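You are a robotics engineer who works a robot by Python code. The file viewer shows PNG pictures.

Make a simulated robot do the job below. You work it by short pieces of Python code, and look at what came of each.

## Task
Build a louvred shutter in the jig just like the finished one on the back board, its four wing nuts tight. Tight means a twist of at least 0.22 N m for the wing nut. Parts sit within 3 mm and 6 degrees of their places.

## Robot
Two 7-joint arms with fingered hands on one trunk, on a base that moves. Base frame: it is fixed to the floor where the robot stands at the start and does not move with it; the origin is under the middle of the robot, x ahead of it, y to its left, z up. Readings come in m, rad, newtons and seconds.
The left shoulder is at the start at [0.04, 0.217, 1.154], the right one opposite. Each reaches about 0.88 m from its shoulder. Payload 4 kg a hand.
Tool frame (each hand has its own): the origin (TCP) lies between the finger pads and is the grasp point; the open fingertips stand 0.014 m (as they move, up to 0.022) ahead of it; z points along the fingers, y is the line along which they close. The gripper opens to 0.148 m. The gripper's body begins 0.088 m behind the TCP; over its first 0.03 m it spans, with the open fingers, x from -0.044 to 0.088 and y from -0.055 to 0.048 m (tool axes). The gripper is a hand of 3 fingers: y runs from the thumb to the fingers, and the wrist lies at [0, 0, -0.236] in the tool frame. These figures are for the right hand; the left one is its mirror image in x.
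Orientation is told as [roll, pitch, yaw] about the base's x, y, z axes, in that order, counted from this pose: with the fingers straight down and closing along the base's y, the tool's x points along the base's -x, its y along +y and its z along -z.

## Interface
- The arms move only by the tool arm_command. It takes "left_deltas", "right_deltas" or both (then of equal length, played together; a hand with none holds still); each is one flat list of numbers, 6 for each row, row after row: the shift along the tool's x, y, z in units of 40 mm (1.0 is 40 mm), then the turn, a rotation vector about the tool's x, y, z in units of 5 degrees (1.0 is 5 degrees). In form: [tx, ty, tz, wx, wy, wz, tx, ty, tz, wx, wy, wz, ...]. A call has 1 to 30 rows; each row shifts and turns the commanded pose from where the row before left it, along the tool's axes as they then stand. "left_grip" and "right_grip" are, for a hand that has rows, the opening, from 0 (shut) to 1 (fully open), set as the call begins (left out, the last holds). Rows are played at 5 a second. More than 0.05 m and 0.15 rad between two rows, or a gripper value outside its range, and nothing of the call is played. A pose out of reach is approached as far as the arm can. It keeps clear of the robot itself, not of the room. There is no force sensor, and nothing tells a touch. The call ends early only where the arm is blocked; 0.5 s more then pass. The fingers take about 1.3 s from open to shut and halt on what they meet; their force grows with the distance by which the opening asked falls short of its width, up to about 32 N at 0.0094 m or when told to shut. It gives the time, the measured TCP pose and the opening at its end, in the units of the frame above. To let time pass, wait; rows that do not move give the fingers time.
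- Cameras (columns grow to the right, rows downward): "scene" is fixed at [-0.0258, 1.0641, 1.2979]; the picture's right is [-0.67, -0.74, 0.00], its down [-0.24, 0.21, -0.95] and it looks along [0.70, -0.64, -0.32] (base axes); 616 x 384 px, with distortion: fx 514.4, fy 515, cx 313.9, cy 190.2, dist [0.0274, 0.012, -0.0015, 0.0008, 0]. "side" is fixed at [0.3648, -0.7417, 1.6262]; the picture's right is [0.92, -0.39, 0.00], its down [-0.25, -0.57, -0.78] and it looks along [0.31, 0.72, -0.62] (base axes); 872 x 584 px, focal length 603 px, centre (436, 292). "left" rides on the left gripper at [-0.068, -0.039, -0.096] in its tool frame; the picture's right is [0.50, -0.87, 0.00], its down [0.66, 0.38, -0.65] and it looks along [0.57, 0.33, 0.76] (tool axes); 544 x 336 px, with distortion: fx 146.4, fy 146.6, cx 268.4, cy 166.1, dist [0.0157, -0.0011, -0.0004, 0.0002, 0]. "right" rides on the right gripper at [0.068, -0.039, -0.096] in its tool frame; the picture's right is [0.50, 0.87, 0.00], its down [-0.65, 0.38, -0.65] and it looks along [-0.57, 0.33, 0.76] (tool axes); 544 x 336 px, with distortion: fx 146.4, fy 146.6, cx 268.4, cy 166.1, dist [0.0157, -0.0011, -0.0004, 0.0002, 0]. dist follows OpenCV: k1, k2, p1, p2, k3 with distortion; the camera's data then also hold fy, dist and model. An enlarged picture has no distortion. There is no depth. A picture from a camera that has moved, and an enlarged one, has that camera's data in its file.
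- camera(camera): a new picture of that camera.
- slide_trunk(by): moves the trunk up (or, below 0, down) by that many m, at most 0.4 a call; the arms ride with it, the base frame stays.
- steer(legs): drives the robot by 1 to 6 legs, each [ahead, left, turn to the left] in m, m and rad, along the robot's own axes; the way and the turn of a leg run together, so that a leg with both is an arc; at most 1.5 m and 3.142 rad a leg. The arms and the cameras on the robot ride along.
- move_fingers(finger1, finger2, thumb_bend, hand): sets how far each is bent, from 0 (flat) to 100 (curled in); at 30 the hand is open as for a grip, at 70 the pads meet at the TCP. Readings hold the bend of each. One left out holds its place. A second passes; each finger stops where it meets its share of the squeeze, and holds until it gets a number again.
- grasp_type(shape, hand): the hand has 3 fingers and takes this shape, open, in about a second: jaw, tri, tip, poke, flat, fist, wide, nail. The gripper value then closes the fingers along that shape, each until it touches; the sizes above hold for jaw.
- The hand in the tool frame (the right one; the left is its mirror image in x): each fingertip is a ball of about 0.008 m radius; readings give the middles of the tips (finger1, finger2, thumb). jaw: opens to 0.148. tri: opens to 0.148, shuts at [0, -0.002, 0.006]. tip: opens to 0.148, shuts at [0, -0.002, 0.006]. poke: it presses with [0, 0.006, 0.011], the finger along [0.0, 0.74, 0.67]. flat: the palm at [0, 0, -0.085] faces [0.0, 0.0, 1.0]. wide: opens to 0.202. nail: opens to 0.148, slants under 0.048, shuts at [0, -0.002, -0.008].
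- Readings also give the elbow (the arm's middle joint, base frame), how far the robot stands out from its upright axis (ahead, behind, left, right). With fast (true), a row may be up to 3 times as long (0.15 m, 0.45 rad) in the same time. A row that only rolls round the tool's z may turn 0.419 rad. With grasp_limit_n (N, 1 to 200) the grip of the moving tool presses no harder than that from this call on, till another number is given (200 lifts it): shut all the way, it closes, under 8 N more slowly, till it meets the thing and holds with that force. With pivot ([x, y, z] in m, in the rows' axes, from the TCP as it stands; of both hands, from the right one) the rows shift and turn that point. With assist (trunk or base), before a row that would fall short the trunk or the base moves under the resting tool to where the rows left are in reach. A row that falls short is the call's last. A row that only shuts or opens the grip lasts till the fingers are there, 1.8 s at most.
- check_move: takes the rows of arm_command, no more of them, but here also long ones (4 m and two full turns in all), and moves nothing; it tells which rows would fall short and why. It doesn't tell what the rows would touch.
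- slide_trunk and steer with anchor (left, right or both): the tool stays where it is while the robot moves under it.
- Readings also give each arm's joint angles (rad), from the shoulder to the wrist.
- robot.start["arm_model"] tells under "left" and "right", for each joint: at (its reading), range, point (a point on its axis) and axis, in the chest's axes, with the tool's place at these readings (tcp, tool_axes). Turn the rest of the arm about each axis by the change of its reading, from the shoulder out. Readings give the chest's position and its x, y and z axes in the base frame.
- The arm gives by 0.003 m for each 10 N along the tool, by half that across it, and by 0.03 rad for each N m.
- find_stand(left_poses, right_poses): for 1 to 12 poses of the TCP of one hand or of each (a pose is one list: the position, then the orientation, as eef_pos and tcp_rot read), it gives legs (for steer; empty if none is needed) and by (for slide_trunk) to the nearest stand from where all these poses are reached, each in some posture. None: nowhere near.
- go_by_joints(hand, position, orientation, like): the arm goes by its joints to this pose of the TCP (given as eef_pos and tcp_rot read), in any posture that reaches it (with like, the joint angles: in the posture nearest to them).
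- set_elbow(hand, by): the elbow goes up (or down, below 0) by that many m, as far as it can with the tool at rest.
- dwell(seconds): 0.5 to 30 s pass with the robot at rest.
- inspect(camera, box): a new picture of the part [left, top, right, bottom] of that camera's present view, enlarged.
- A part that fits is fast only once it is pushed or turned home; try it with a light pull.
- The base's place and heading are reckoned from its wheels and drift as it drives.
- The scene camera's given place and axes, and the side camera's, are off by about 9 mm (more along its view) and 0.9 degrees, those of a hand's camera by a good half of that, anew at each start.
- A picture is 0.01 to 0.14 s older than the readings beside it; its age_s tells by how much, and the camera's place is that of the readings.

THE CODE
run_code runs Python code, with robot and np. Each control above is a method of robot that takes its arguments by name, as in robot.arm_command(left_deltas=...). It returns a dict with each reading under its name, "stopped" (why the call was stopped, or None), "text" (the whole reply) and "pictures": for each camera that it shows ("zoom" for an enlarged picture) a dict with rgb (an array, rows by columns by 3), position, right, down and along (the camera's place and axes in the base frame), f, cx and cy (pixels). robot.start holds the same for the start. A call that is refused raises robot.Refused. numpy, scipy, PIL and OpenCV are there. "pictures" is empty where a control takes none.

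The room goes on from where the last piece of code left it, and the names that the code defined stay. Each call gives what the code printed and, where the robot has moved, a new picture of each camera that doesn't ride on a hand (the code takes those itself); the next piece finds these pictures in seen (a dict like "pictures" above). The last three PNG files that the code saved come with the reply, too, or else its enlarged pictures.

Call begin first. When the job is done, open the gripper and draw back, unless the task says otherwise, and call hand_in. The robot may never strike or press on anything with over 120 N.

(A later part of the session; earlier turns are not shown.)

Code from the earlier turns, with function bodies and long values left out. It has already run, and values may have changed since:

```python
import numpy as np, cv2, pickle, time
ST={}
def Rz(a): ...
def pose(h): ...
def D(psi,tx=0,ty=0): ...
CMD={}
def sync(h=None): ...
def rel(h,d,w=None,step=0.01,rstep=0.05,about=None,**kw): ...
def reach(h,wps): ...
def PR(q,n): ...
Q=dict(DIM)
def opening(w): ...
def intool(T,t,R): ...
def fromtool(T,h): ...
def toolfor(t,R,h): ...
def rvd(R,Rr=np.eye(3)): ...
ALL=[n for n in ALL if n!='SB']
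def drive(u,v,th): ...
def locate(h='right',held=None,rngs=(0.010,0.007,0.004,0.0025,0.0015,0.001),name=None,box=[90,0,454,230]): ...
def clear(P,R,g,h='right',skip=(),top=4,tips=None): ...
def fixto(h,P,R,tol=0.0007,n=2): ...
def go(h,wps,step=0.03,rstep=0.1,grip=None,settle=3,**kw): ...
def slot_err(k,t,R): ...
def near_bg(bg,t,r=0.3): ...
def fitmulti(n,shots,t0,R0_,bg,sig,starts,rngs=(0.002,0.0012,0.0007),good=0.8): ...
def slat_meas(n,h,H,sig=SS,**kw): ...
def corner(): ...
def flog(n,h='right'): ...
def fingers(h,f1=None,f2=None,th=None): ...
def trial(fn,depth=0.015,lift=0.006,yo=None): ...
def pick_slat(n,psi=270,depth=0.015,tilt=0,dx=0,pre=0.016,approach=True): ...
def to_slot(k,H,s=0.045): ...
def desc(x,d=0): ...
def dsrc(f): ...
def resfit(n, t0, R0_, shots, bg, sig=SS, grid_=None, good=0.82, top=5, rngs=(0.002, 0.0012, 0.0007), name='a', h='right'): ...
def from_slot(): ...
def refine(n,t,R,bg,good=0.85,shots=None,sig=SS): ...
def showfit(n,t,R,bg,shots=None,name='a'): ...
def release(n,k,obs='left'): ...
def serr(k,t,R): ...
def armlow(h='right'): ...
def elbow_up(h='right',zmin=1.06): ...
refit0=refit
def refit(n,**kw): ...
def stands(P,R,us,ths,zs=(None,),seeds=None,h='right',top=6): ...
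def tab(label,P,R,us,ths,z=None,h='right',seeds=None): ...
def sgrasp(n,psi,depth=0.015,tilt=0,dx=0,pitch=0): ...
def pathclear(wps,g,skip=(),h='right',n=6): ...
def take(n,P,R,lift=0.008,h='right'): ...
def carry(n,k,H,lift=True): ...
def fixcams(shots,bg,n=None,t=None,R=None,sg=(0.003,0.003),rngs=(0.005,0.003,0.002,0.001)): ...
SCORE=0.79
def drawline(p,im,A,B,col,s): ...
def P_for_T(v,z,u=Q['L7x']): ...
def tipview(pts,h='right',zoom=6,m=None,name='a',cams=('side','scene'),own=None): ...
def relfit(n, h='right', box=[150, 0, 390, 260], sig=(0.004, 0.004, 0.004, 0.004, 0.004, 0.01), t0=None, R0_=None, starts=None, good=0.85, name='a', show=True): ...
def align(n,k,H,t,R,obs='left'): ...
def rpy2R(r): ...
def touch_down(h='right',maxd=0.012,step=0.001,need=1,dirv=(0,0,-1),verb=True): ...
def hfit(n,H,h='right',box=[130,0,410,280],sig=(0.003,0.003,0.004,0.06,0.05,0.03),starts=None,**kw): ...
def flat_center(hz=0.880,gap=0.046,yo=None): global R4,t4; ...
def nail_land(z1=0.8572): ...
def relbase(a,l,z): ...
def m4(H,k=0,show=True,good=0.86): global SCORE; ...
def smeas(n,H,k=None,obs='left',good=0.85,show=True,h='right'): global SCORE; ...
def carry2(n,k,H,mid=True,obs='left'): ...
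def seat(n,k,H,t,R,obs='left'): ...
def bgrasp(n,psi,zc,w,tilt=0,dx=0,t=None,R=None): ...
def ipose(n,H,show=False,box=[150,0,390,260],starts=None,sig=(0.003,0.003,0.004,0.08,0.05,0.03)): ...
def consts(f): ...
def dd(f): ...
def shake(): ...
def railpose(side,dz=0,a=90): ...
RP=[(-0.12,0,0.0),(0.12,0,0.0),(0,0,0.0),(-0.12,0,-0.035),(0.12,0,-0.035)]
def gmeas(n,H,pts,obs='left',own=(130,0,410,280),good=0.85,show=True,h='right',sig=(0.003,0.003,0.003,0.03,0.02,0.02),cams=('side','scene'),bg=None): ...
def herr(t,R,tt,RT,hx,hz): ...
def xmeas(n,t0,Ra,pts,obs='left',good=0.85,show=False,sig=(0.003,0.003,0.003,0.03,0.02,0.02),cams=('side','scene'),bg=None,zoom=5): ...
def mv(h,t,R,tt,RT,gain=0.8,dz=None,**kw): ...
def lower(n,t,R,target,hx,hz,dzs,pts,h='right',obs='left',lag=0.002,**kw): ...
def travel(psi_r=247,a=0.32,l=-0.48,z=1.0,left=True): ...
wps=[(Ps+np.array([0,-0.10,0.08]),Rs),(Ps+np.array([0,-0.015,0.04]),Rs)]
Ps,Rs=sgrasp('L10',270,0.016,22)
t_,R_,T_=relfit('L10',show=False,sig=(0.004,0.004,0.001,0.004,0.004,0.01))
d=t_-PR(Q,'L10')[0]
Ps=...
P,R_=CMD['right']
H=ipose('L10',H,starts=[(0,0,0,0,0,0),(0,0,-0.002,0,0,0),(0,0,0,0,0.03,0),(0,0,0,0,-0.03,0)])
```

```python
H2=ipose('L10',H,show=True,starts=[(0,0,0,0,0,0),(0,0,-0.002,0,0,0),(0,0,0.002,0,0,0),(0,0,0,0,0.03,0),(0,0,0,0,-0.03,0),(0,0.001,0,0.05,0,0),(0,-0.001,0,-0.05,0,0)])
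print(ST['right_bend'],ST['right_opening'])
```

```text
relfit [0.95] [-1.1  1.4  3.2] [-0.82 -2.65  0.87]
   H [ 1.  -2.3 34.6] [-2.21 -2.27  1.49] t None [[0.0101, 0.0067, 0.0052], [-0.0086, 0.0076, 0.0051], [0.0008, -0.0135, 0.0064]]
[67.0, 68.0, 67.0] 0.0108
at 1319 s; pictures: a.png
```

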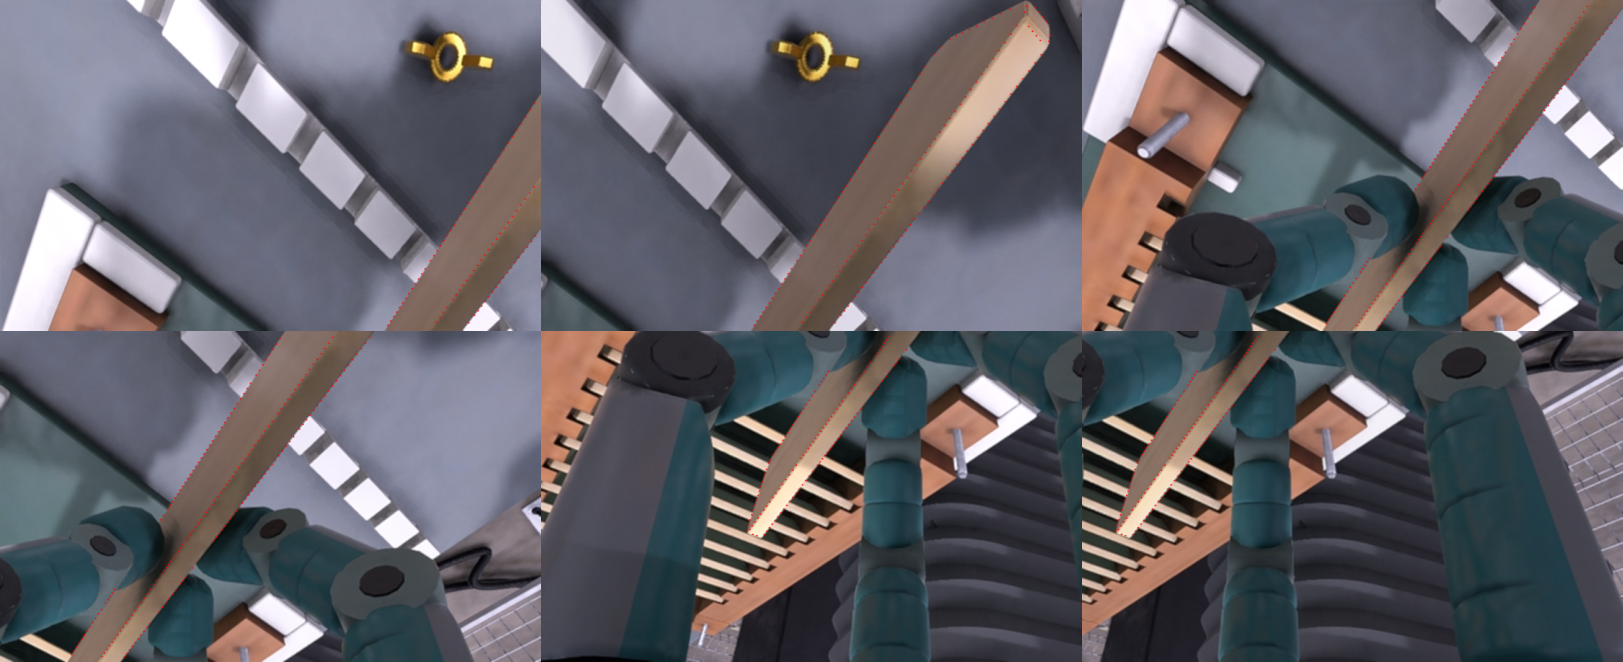

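```python
H=H2
go('left',[(np.array([-0.30,0.43,1.06]),D(350)),(np.array([-0.12,0.43,1.05]),D(340))])
t,R,H=carry2('L10',9,H,mid=False)
```

```text
(True, 'every row is in reach') [('L9', 4.0), ('mat', 4.9), ('bench', 16.9), ('jig', 31.0)]
[1.436, 1.637, -1.667, 2.016, -1.18, 1.086, -1.555] [0.5113, -0.349, 1.1644] [[0.0119, 0.0068, 0.0059], [-0.0086, 0.0076, 0.0051], [0.0008, -0.0135, 0.0064]]
  score [np.float64(0.76)]
  in hand [ 1.3 -1.2 35.3] [-4.17 -1.99  1.42] [[0.0119, 0.0068, 0.0059], [-0.0086, 0.0076, 0.0051], [0.0008, -0.0135, 0.0064]]
    right bg score 0.42 -> 0.85 [ 1.3 -0.4 -0.9  1.3 -2.6 -4.6]
    left bg score 0.86 -> 0.86 [-0.4  1.5 -0.3  0.5 -1.9 -2.4]
  refined 0.843
  in hand [ 1.  -1.3 34.8] [-4.22 -2.11  1.45]
  slot 9: ends (along,across,s) mm [ 2.6 -1.9 56.8] [ 2.5 -4.8 55.6] rot [-2.42  0.4  -0.85] [0.9 3.2 0.6] [ 1.1 -1.5 -2.2]
at 1331 s; pictures: scene, side, a.png
```

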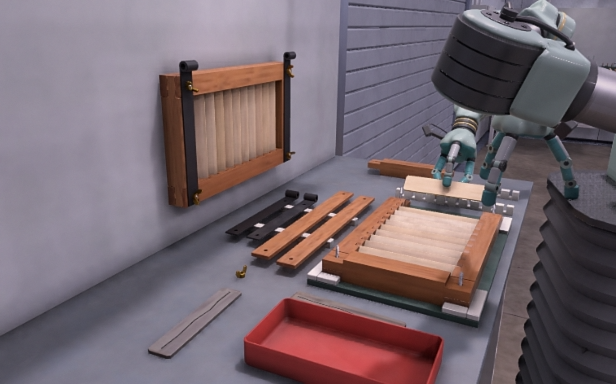

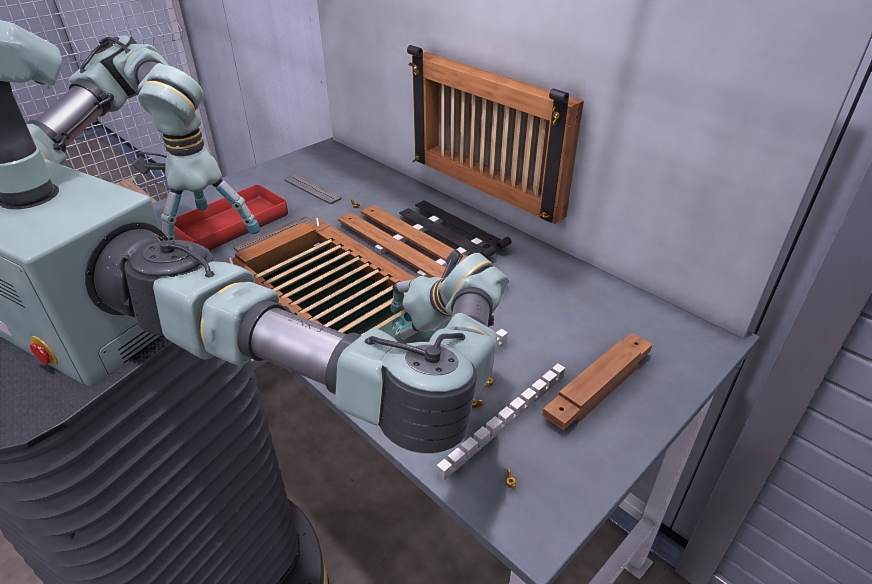

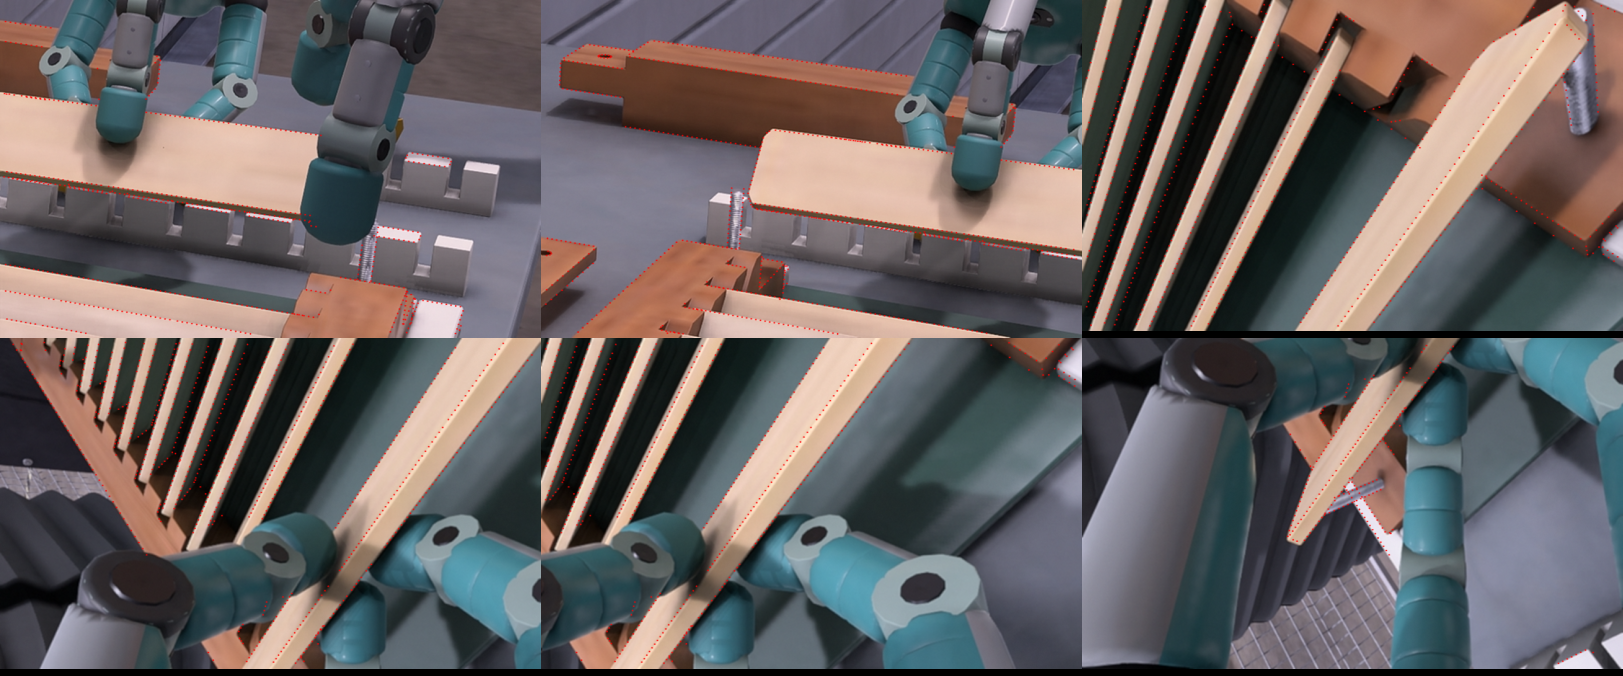

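```python
t,R,H=align('L10',9,H,t,R)
H=seat('L10',9,H,t,R)
```

```text
score [np.float64(0.84)]
  in hand [ 0.7 -1.3 34.7] [-4.28 -2.11  1.45] [[0.0119, 0.0068, 0.0059], [-0.0086, 0.0076, 0.0051], [0.0008, -0.0135, 0.0064]]
    right bg score 0.82 -> 0.83 [ 1.2  0.3  0.4  0.  -2.5 -3.2]
    left bg score 0.85 -> 0.85 [-0.3  1.6 -0.7  0.8 -2.1 -2.8]
  refined 0.85
  in hand [ 0.7 -1.3 34.8] [-4.32 -2.16  1.45]
  slot 9: ends (along,across,s) mm [-0.3 -1.1 42.1] [-0.3 -0.3 42.1] rot [-0.22  0.01  0.23] [1.5 2.2 0.7] [ 7.5 -0.6  1. ]
  score [np.float64(0.86)]
  in hand [ 0.7 -1.3 34.7] [-4.32 -2.21  1.44] [[0.0119, 0.0068, 0.0059], [-0.0086, 0.0076, 0.0051], [0.0008, -0.0135, 0.0064]]
    right bg score 0.84 -> 0.84 [ 1.2 -0.9  0.4 -0.5 -1.8 -4.1]
    left bg score 0.83 -> 0.83 [-0.3  1.6 -0.8  1.2 -2.4 -2.8]
  refined 0.866
  in hand [ 0.7 -1.3 34.8] [-4.35 -2.26  1.44]
  slot 9: ends (along,across,s) mm [ 0.6  0.2 24.4] [ 0.6  1.  24.1] rot [-0.28  0.08  0.23] [0.4 4.  1. ] [ 8.5 -0.6  3. ]
  score [np.float64(0.84)]
  in hand [ 0.7 -1.2 34.6] [-4.58 -2.03  1.63] [[0.0119, 0.0068, 0.0059], [-0.0086, 0.0076, 0.0051], [0.0008, -0.0135, 0.0064]]
    right bg score 0.83 -> 0.84 [ 1.2 -1.2  0.5  1.  -0.  -3.4]
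    left bg score 0.82 -> 0.83 [-0.2  1.6 -0.9  1.2 -2.4 -2.8]
  refined 0.888
  in hand [ 0.6 -1.2 34.4] [-4.64 -2.08  1.63]
  slot 9: ends (along,across,s) mm [ 0.1  0.4 10.2] [ 0.1  0.5 10.4] rot [-0.53 -0.06  0.04] [0.  3.7 1.1] [ 6.5 -0.6  3. ]
at 1339 s; pictures: scene, side, a.png
```

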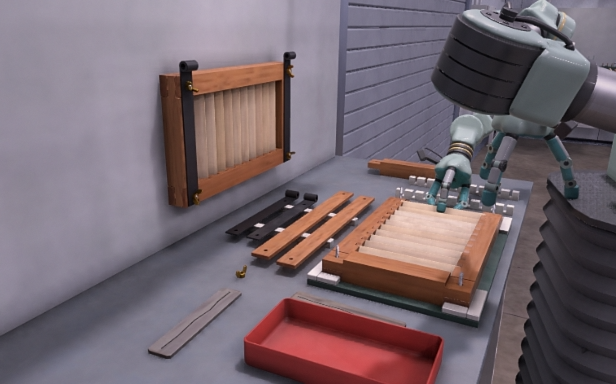

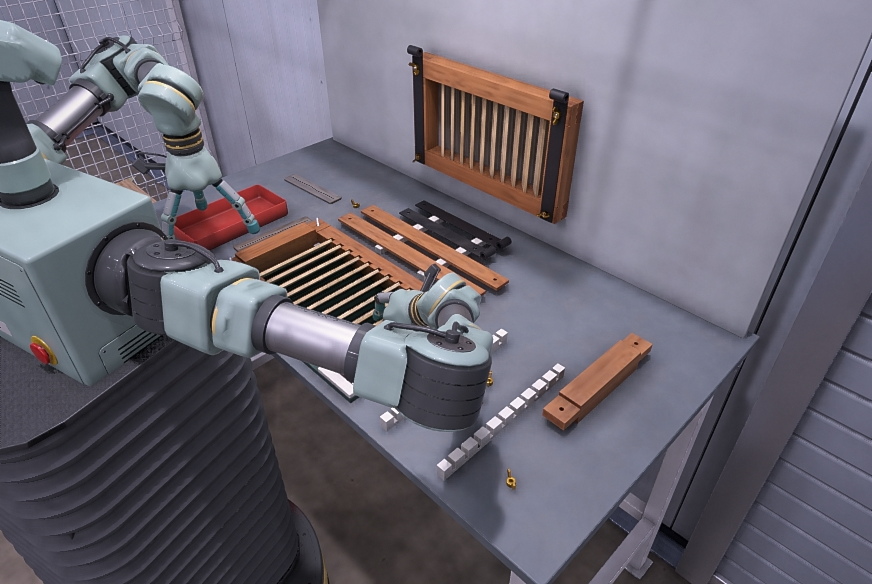

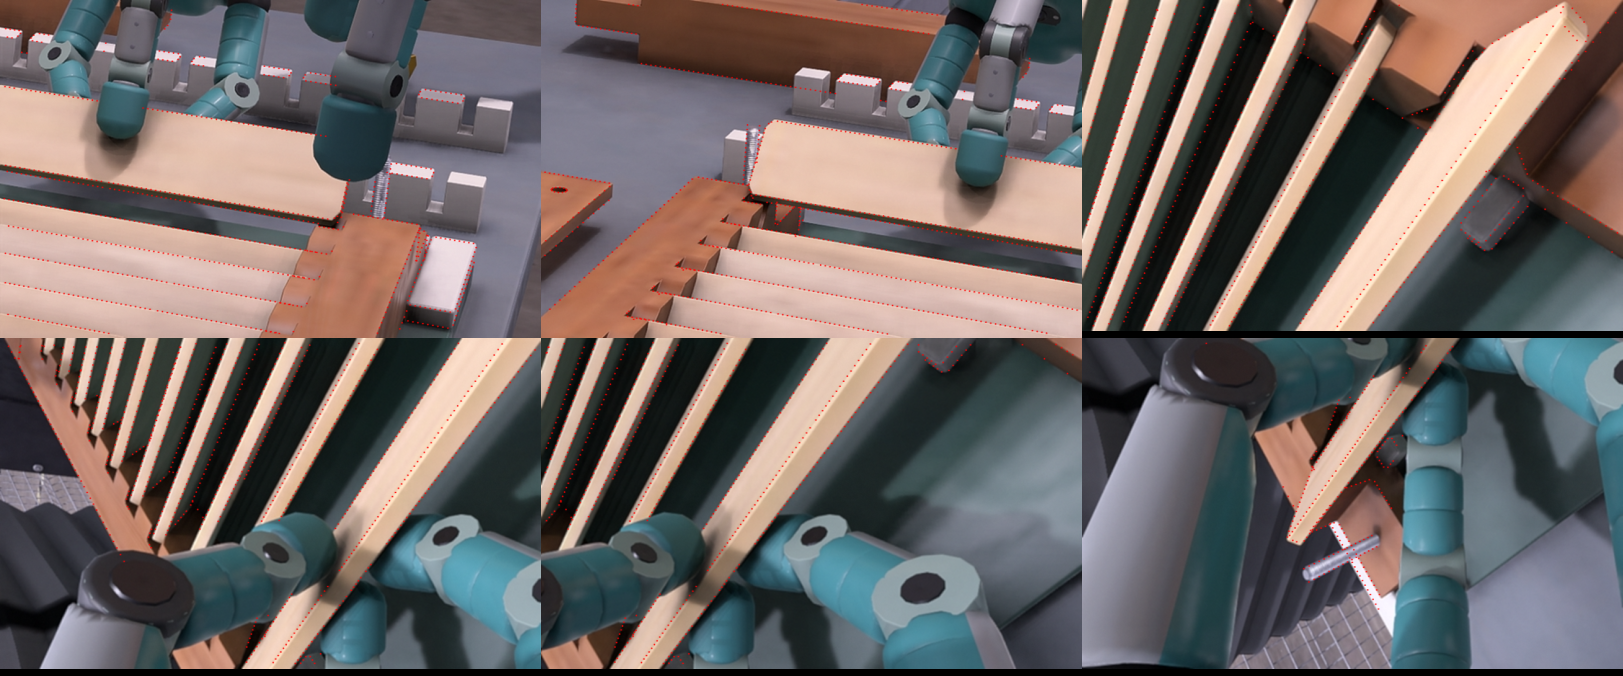

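```python
release('L10',9)
print(PR(Q,'L10')[0],SCORE)
```

```text
grip 0.0233 [[0.0167, 0.0101, 0.0061], [-0.0182, 0.0102, 0.0056], [-0.0005, -0.0202, 0.0061]] [ 0.5  2.6 -0. ] [5.5 3.4 1.2]
  score [np.float64(0.99)]
  slot 9: ends (along,across,s) mm [  0.   -0.1 -18.3] [  0.    0.  -18.5] rot [0.63 0.06 0.03] [1.  1.4 0.8] [5.5 2.4 1.2]
[0.1297 0.5997 0.8665] 0.9886417297763426
at 1344 s; pictures: scene, side, a.png
```

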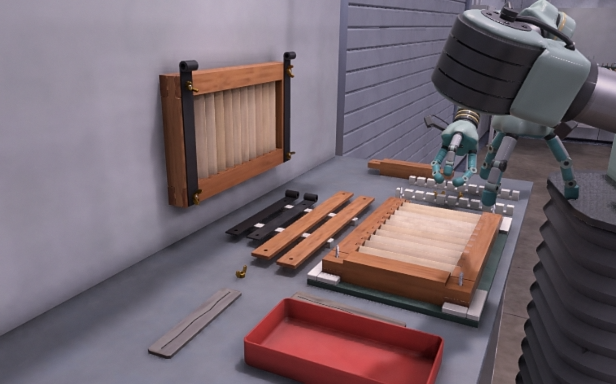

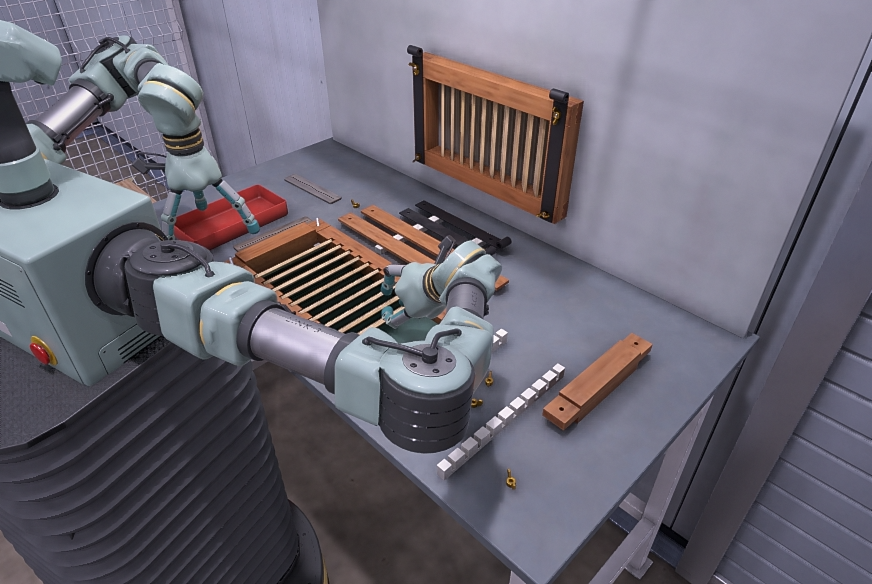

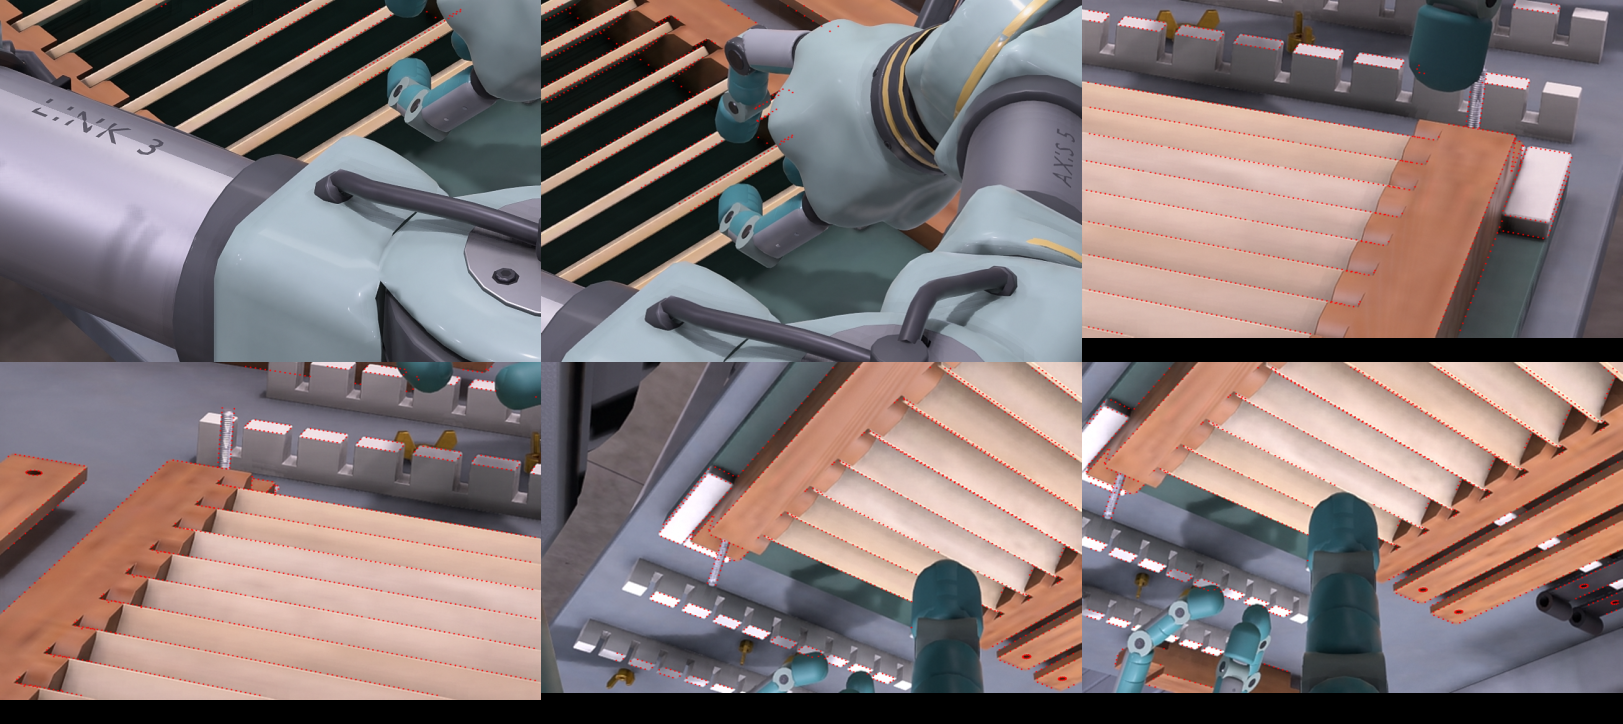

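```python
sync(); from_slot()
Pg,Rg=bgrasp('R1',0,0.026,0.043,0)
Hn=intool((Pg,Rg),*PR(Q,'R1'))
Pp,Rp=toolfor(*railpose(1,0.01),Hn)
print(Pg,Pp,clear(Pg,Rg,opening(0.056)))
for dz in (0,0.005,0.01,0.015):
    print(dz,clear(*toolfor(*railpose(1,dz),Hn),opening(0.043),skip=('R1',)))
us=[0.1,0.15,0.2,0.25,0.3]; ths=[-10,0,10,20]
tab('pick',Pg,Rg,us,ths); tab('place',Pp,Rp,us,ths)
```

```text
[0.5261 0.7753 0.8815] [0.2079 0.5997 0.9037] [('R1', 4.7), ('bench', 17.7), ('jig', 40.0), ('wall', 206.0)]
0 [('L10', -2.2), ('mat', 17.9), ('L9', 22.7), ('bench', 29.9)]
0.005 [('L10', 0.4), ('mat', 22.9), ('L9', 25.2), ('bench', 34.9)]
0.01 [('L10', 3.2), ('mat', 27.9), ('L9', 28.1), ('bench', 39.9)]
0.015 [('L10', 6.5), ('L9', 31.5), ('mat', 32.9), ('bench', 44.9)]
pick  cols th [-10, 0, 10, 20]
  u 0.1 0.37/0.41  0.79/0.97  0.83/1.13  0.80/1.25
  u 0.15 0.63/0.66  0.78/1.09  0.82/1.24  0.78/1.37
  u 0.2 0.73/0.79  0.77/1.17  0.81/1.32  0.77/1.45
  u 0.25 0.68/0.86  0.77/1.22  0.80/1.37  0.77/1.51
  u 0.3 0.61/0.88  0.76/1.24  0.78/1.40  0.78/1.54
place  cols th [-10, 0, 10, 20]
  u 0.1 0.69/1.83  0.49/2.02  0.38/2.14  0.25/2.26
  u 0.15 0.58/1.76  0.56/1.96  0.44/2.07  0.31/2.20
  u 0.2 0.45/1.67  0.65/1.87  0.53/1.99  0.39/2.12
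  u 0.25 0.32/1.55  0.52/1.75  0.64/1.88  0.50/2.01
  u 0.3 0.18/1.40  0.38/1.62  0.58/1.74  0.63/1.89
at 1347 s; pictures: scene, side
```

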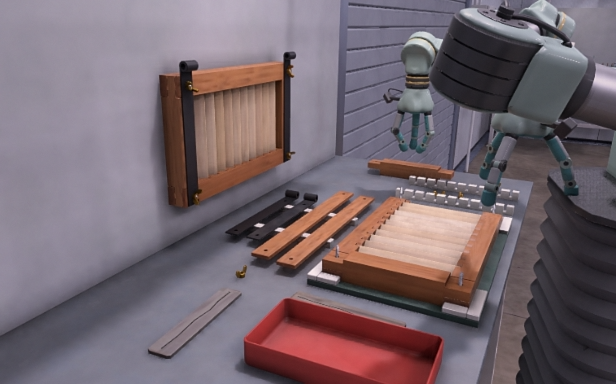

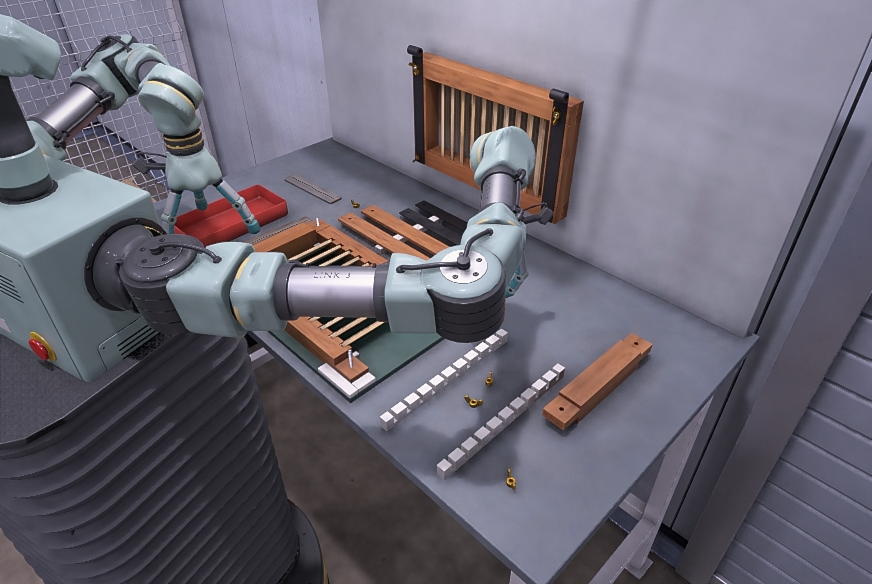

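```python
go('left',[(np.array([-0.25,0.46,1.05]),D(340))])
drive(0.15,0.16,4)
_=locate('right')
g0=opening(0.056)
Pg,Rg=bgrasp('R1',0,0.026,0.043,0)
wps=[(Pg+np.array([0,0,0.09]),Rg),(Pg+np.array([0,0,0.04]),Rg)]
print(reach('right',wps))
go('right',wps,grip=g0,step=0.02)
fixto('right',*wps[-1],n=1)
t,R,T=relfit('R1',box=[130,0,410,280])
print(t,rvd(R),ST['right_elbow'])
```

```text
base [0.15  0.158 4.024] None []
locate n 622 med 0.08 shift [-3.91  2.71 -0.19] base [0.1465 0.1612 3.8295]
(True, 'every row is in reach')
fixto [-2.6  1.9  0.6] [ 3.  2. -3.]
  relfit [0.88] [-0.8  0.4  0.3] [ 0.49  0.04 -0.04]
[0.5156 0.7759 0.8498] [ 0.41 -0.35 88.95] [0.6729, -0.3706, 1.1723]
at 1357 s; pictures: scene, side, a.png
```

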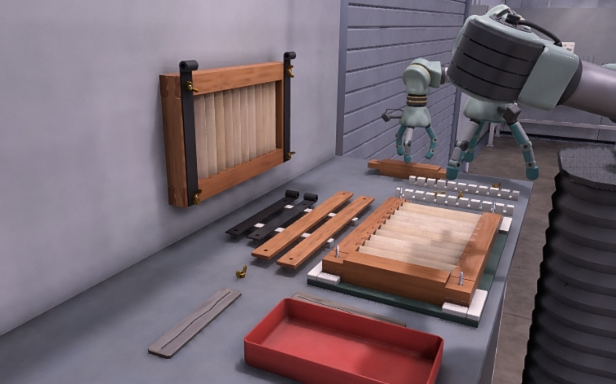

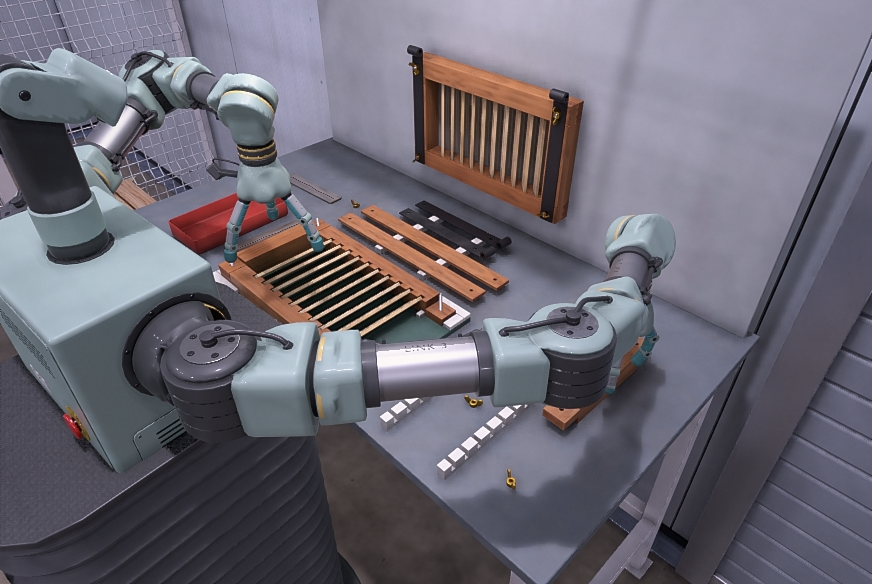

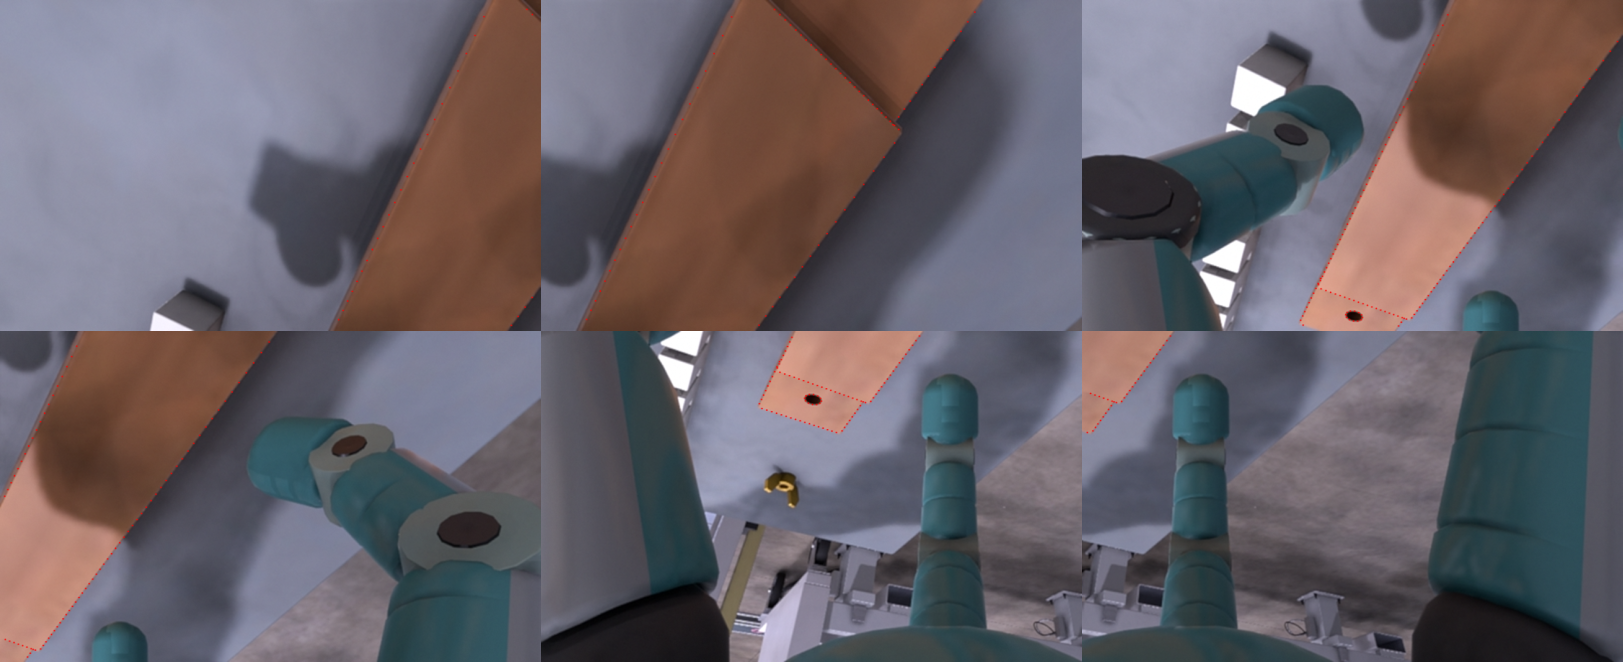

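```python
Pg,Rg=bgrasp('R1',0,0.025,0.043,0,t=np.array([t[0],t[1],0.8495]),R=Rz(np.arctan2(R[1,0],R[0,0])))
go('right',[(Pg,Rg)],step=0.007)
fixto('right',Pg,Rg,n=1)
ALL.remove('R1')
fingers('right',53.3,53.3,52)
fingers('right',None,None,58)
rel('right',(0,0,0.012),step=0.004)
H=(np.array([0,-0.0063,0.031]),np.diag([1,-1,-1.]))
H=ipose('R1',H,sig=(0.003,0.003,0.003,0.02,0.03,0.02))
shake()
H2=ipose('R1',H,show=True,sig=(0.003,0.003,0.003,0.02,0.03,0.02))
```

```text
fixto [-0.1 -1.4 -0.6] [ 5.   1.9 -3.7]
fingers [52.0, 53.0, 52.0] [[35.1, 20.0, 5.9], [-35.0, 20.5, 6.4], [-0.6, -41.9, 5.8]]
fingers [52.0, 52.0, 57.0] [[34.2, 21.8, 5.8], [-35.5, 22.0, 6.0], [-0.5, -31.7, 6.8]]
  relfit [0.89] [-0.2 -1.6 -0.1] [ 0.12  1.22 -0.13]
   H [-0.2 -6.2 31.3] [1.21 0.14 0.15] t None [[0.0342, 0.0218, 0.0058], [-0.0355, 0.022, 0.006], [-0.0005, -0.0317, 0.0068]]
  relfit [0.67, 0.34, 0.34, 0.32, 0.29] [ 0.2 -1.   4.9] [ 2.46 -1.7   1.39]
   H [-0.6 -8.1 27.1] [-0.5   2.37 -1.24] t None [[0.0342, 0.0218, 0.0058], [-0.0355, 0.022, 0.006], [-0.0005, -0.0317, 0.0068]]
at 1367 s; pictures: scene, side, a.png
```

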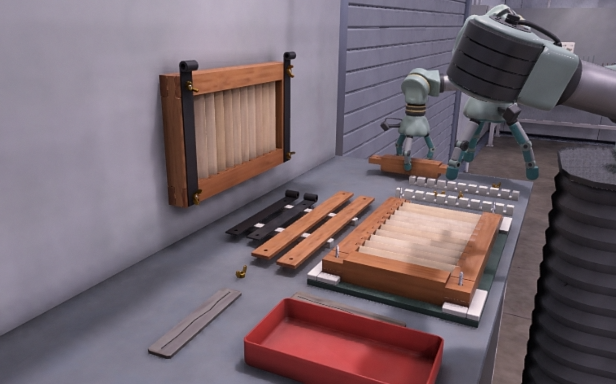

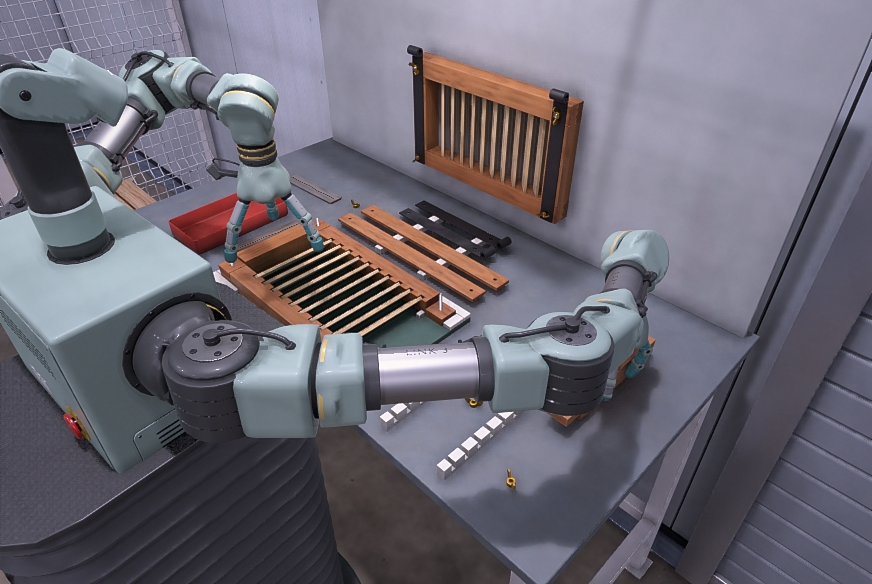

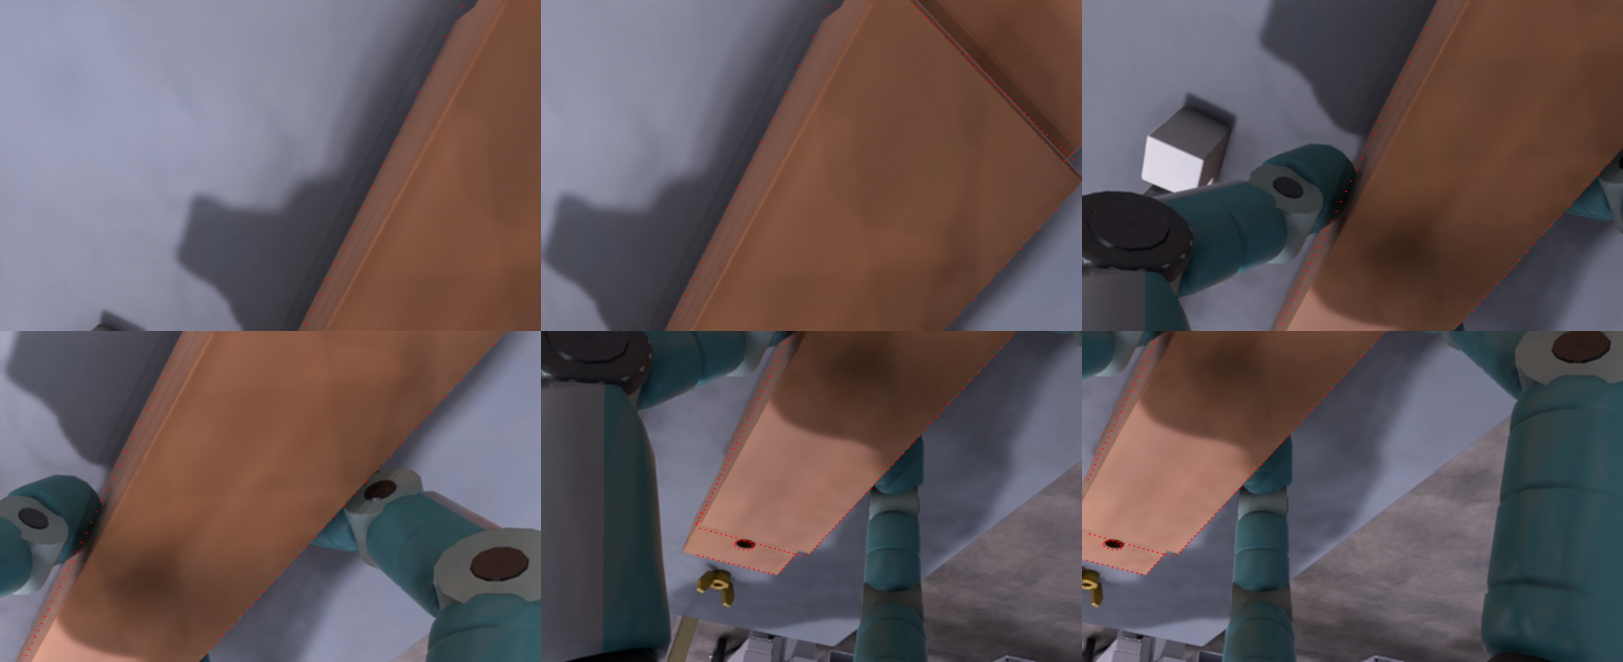

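```python
H2=ipose('R1',H,show=True,sig=(0.002,0.002,0.002,0.02,0.02,0.02),starts=[(0,0,0,0,0,0),(0,0.001,0,0,0,0),(0,-0.001,0,0,0,0),(0,0.002,0,0,0,0),(0,-0.002,0,0,0,0),(0,0.001,0,0.02,0,0),(0,-0.001,0,-0.02,0,0)])
```

```text
relfit [0.89, 0.68, 0.41] [ 2.1 -0.7  0.6] [0.19 0.05 0.06]
   H [-0.2 -6.2 31.4] [1.21 0.08 0.12] t None [[0.0342, 0.0218, 0.0058], [-0.0355, 0.022, 0.006], [-0.0005, -0.0317, 0.0068]]
at 1367 s; pictures: a.png
```

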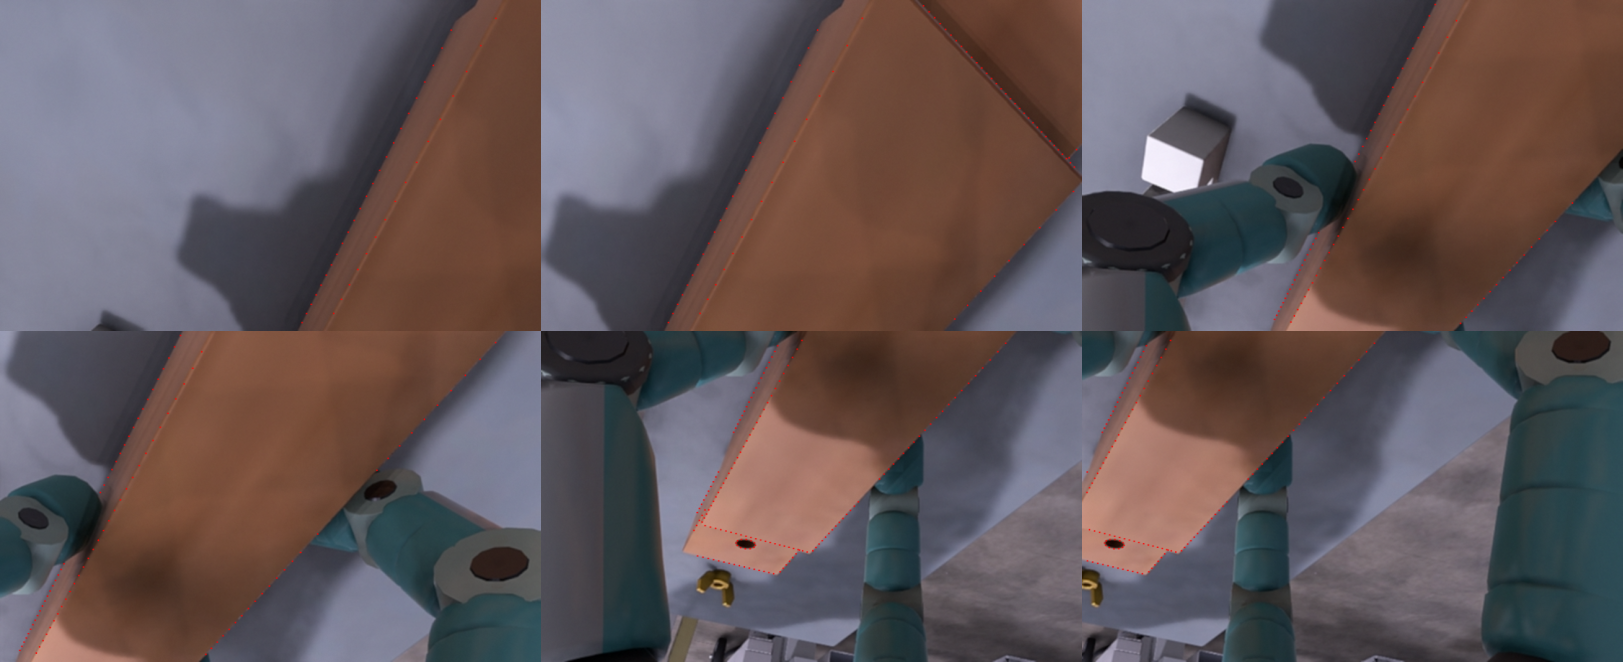

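```python
H=H2
P,R_=CMD['right']
go('right',[(np.array([P[0],P[1],0.985]),R_)],step=0.01,settle=0)
wr=[toolfor(*railpose(1,0.088),H),toolfor(*railpose(1,0.058),H)]
wl=[(np.array([0.0,0.55,0.995]),D(305))]
print(reach('right',wr),reach('left',wl))
go('right',wr,step=0.014,rstep=0.06)
go('left',wl)
print(ST['right_elbow'],ST['right_joint angles'],ST['right_fingertips'],ST['left_joint angles'])
t,R=xmeas('R1',*fromtool(pose('right'),H),RP,show=True)
e=herr(t,R,*railpose(1),0.11,0.0176)
```

```text
(True, 'every row is in reach') (True, 'every row is in reach')
[0.6879, -0.2398, 1.1653] [1.534, 0.466, -1.485, 1.976, -2.274, 2.061, -0.695] [[0.0342, 0.0218, 0.0058], [-0.0355, 0.022, 0.006], [-0.0005, -0.0317, 0.0068]] [1.768, 0.616, -1.618, 2.143, -1.99, 1.857, 1.477]
  score [np.float64(0.84)]
    left bg score 0.63 -> 0.84 [-0.5 -1.8 -0.6 -0.9 -2.  -0.1]
  refined 0.946
  hole errors mm [ 1.8 -4.  55. ] [ 1.2 -4.  56. ] rot [-1.45 -0.25  0.15]
at 1379 s; pictures: scene, side, a.png
```

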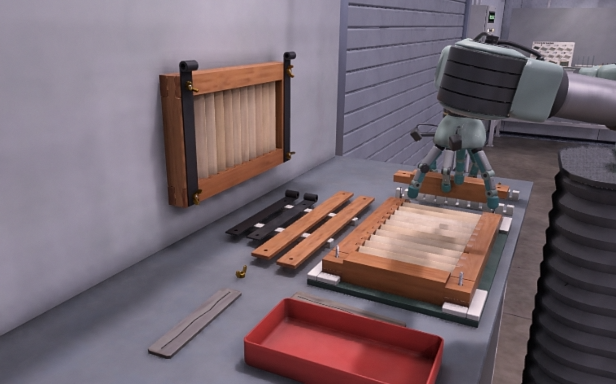

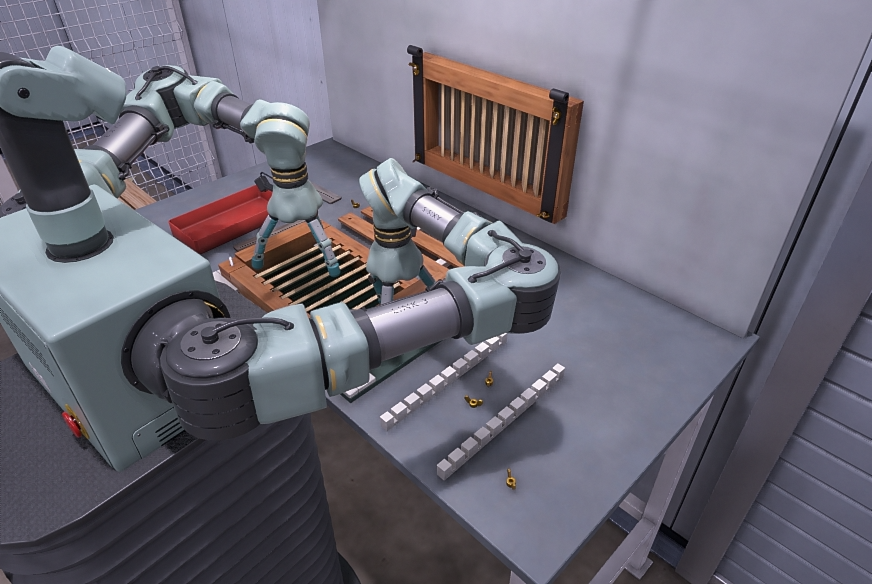

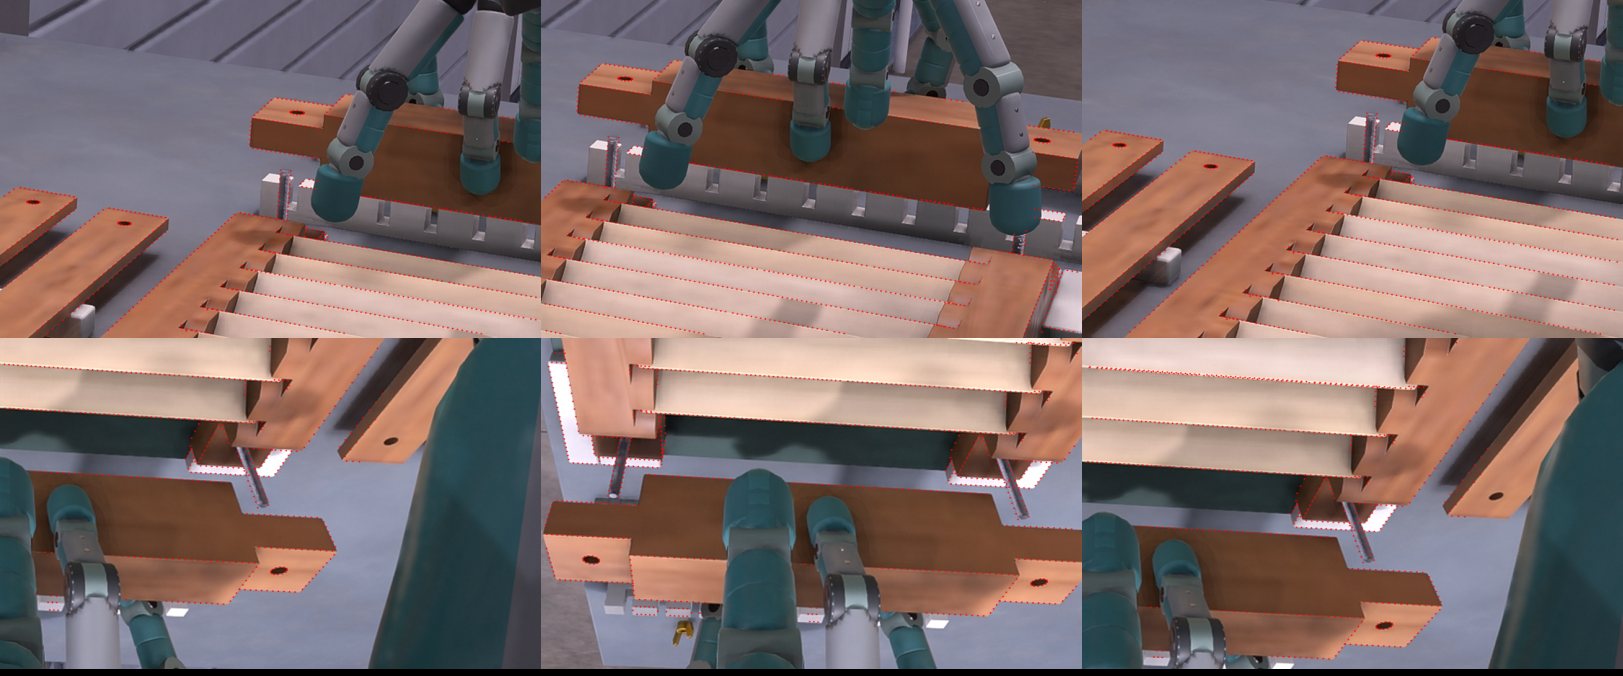

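```python
def hover(n,t,R,target,dz,hx,hz,pts,tol=0.0006,it=4,**kw):
    for i in range(it):
        tt,RT=target(dz)
        t,R=mv('right',t,R,tt,RT,gain=0.85)
        t,R=xmeas(n,t,R,pts,**kw)
        e=herr(t,R,*target(0),hx,hz)
        if np.abs(e[:,:2]).max()<tol and SCORE>0.75: return t,R,True
    return t,R,False
tg=lambda dz:railpose(1,dz)
t,R,ok=hover('R1',t,R,tg,0.047,0.11,0.0176,RP,cams=('scene',))
print(ok)
if ok: t,R=lower('R1',t,R,tg,0.11,0.0176,[0.039,0.030,0.021,0.013],RP,cams=('scene',))
```

```text
score [np.float64(0.8)]
    left bg score 0.63 -> 0.83 [-0.6 -1.7 -0.4 -1.6 -2.   0.2]
  refined 0.943
  hole errors mm [ 0.9 -0.9 48.4] [-0.4 -0.9 47.7] rot [-0.63  0.2   0.33]
  score [np.float64(0.8)]
    left bg score 0.62 -> 0.82 [-0.8 -1.7 -0.7 -1.2 -2.9  0.1]
  refined 0.941
  hole errors mm [ 0.7 -0.1 47.4] [-0.2 -0.1 47.1] rot [-0.05  0.07  0.25]
  score [np.float64(0.8)]
    left bg score 0.63 -> 0.83 [-0.8 -1.7 -0.8 -1.2 -3.2 -0.1]
  refined 0.94
  hole errors mm [ 0.8 -0.1 47.5] [-0.3 -0.1 47.2] rot [-0.05  0.06  0.27]
  score [np.float64(0.8)]
    left bg score 0.63 -> 0.83 [-0.8 -1.6 -0.6 -1.5 -2.7 -0.2]
  refined 0.941
  hole errors mm [-1.  -0.  46.7] [-0.2 -0.  48. ] rot [ 0.16 -0.33 -0.21]
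False
at 1384 s; pictures: scene, side, 3592_zoom.png, 3593_zoom.png, 3594_zoom.png
```

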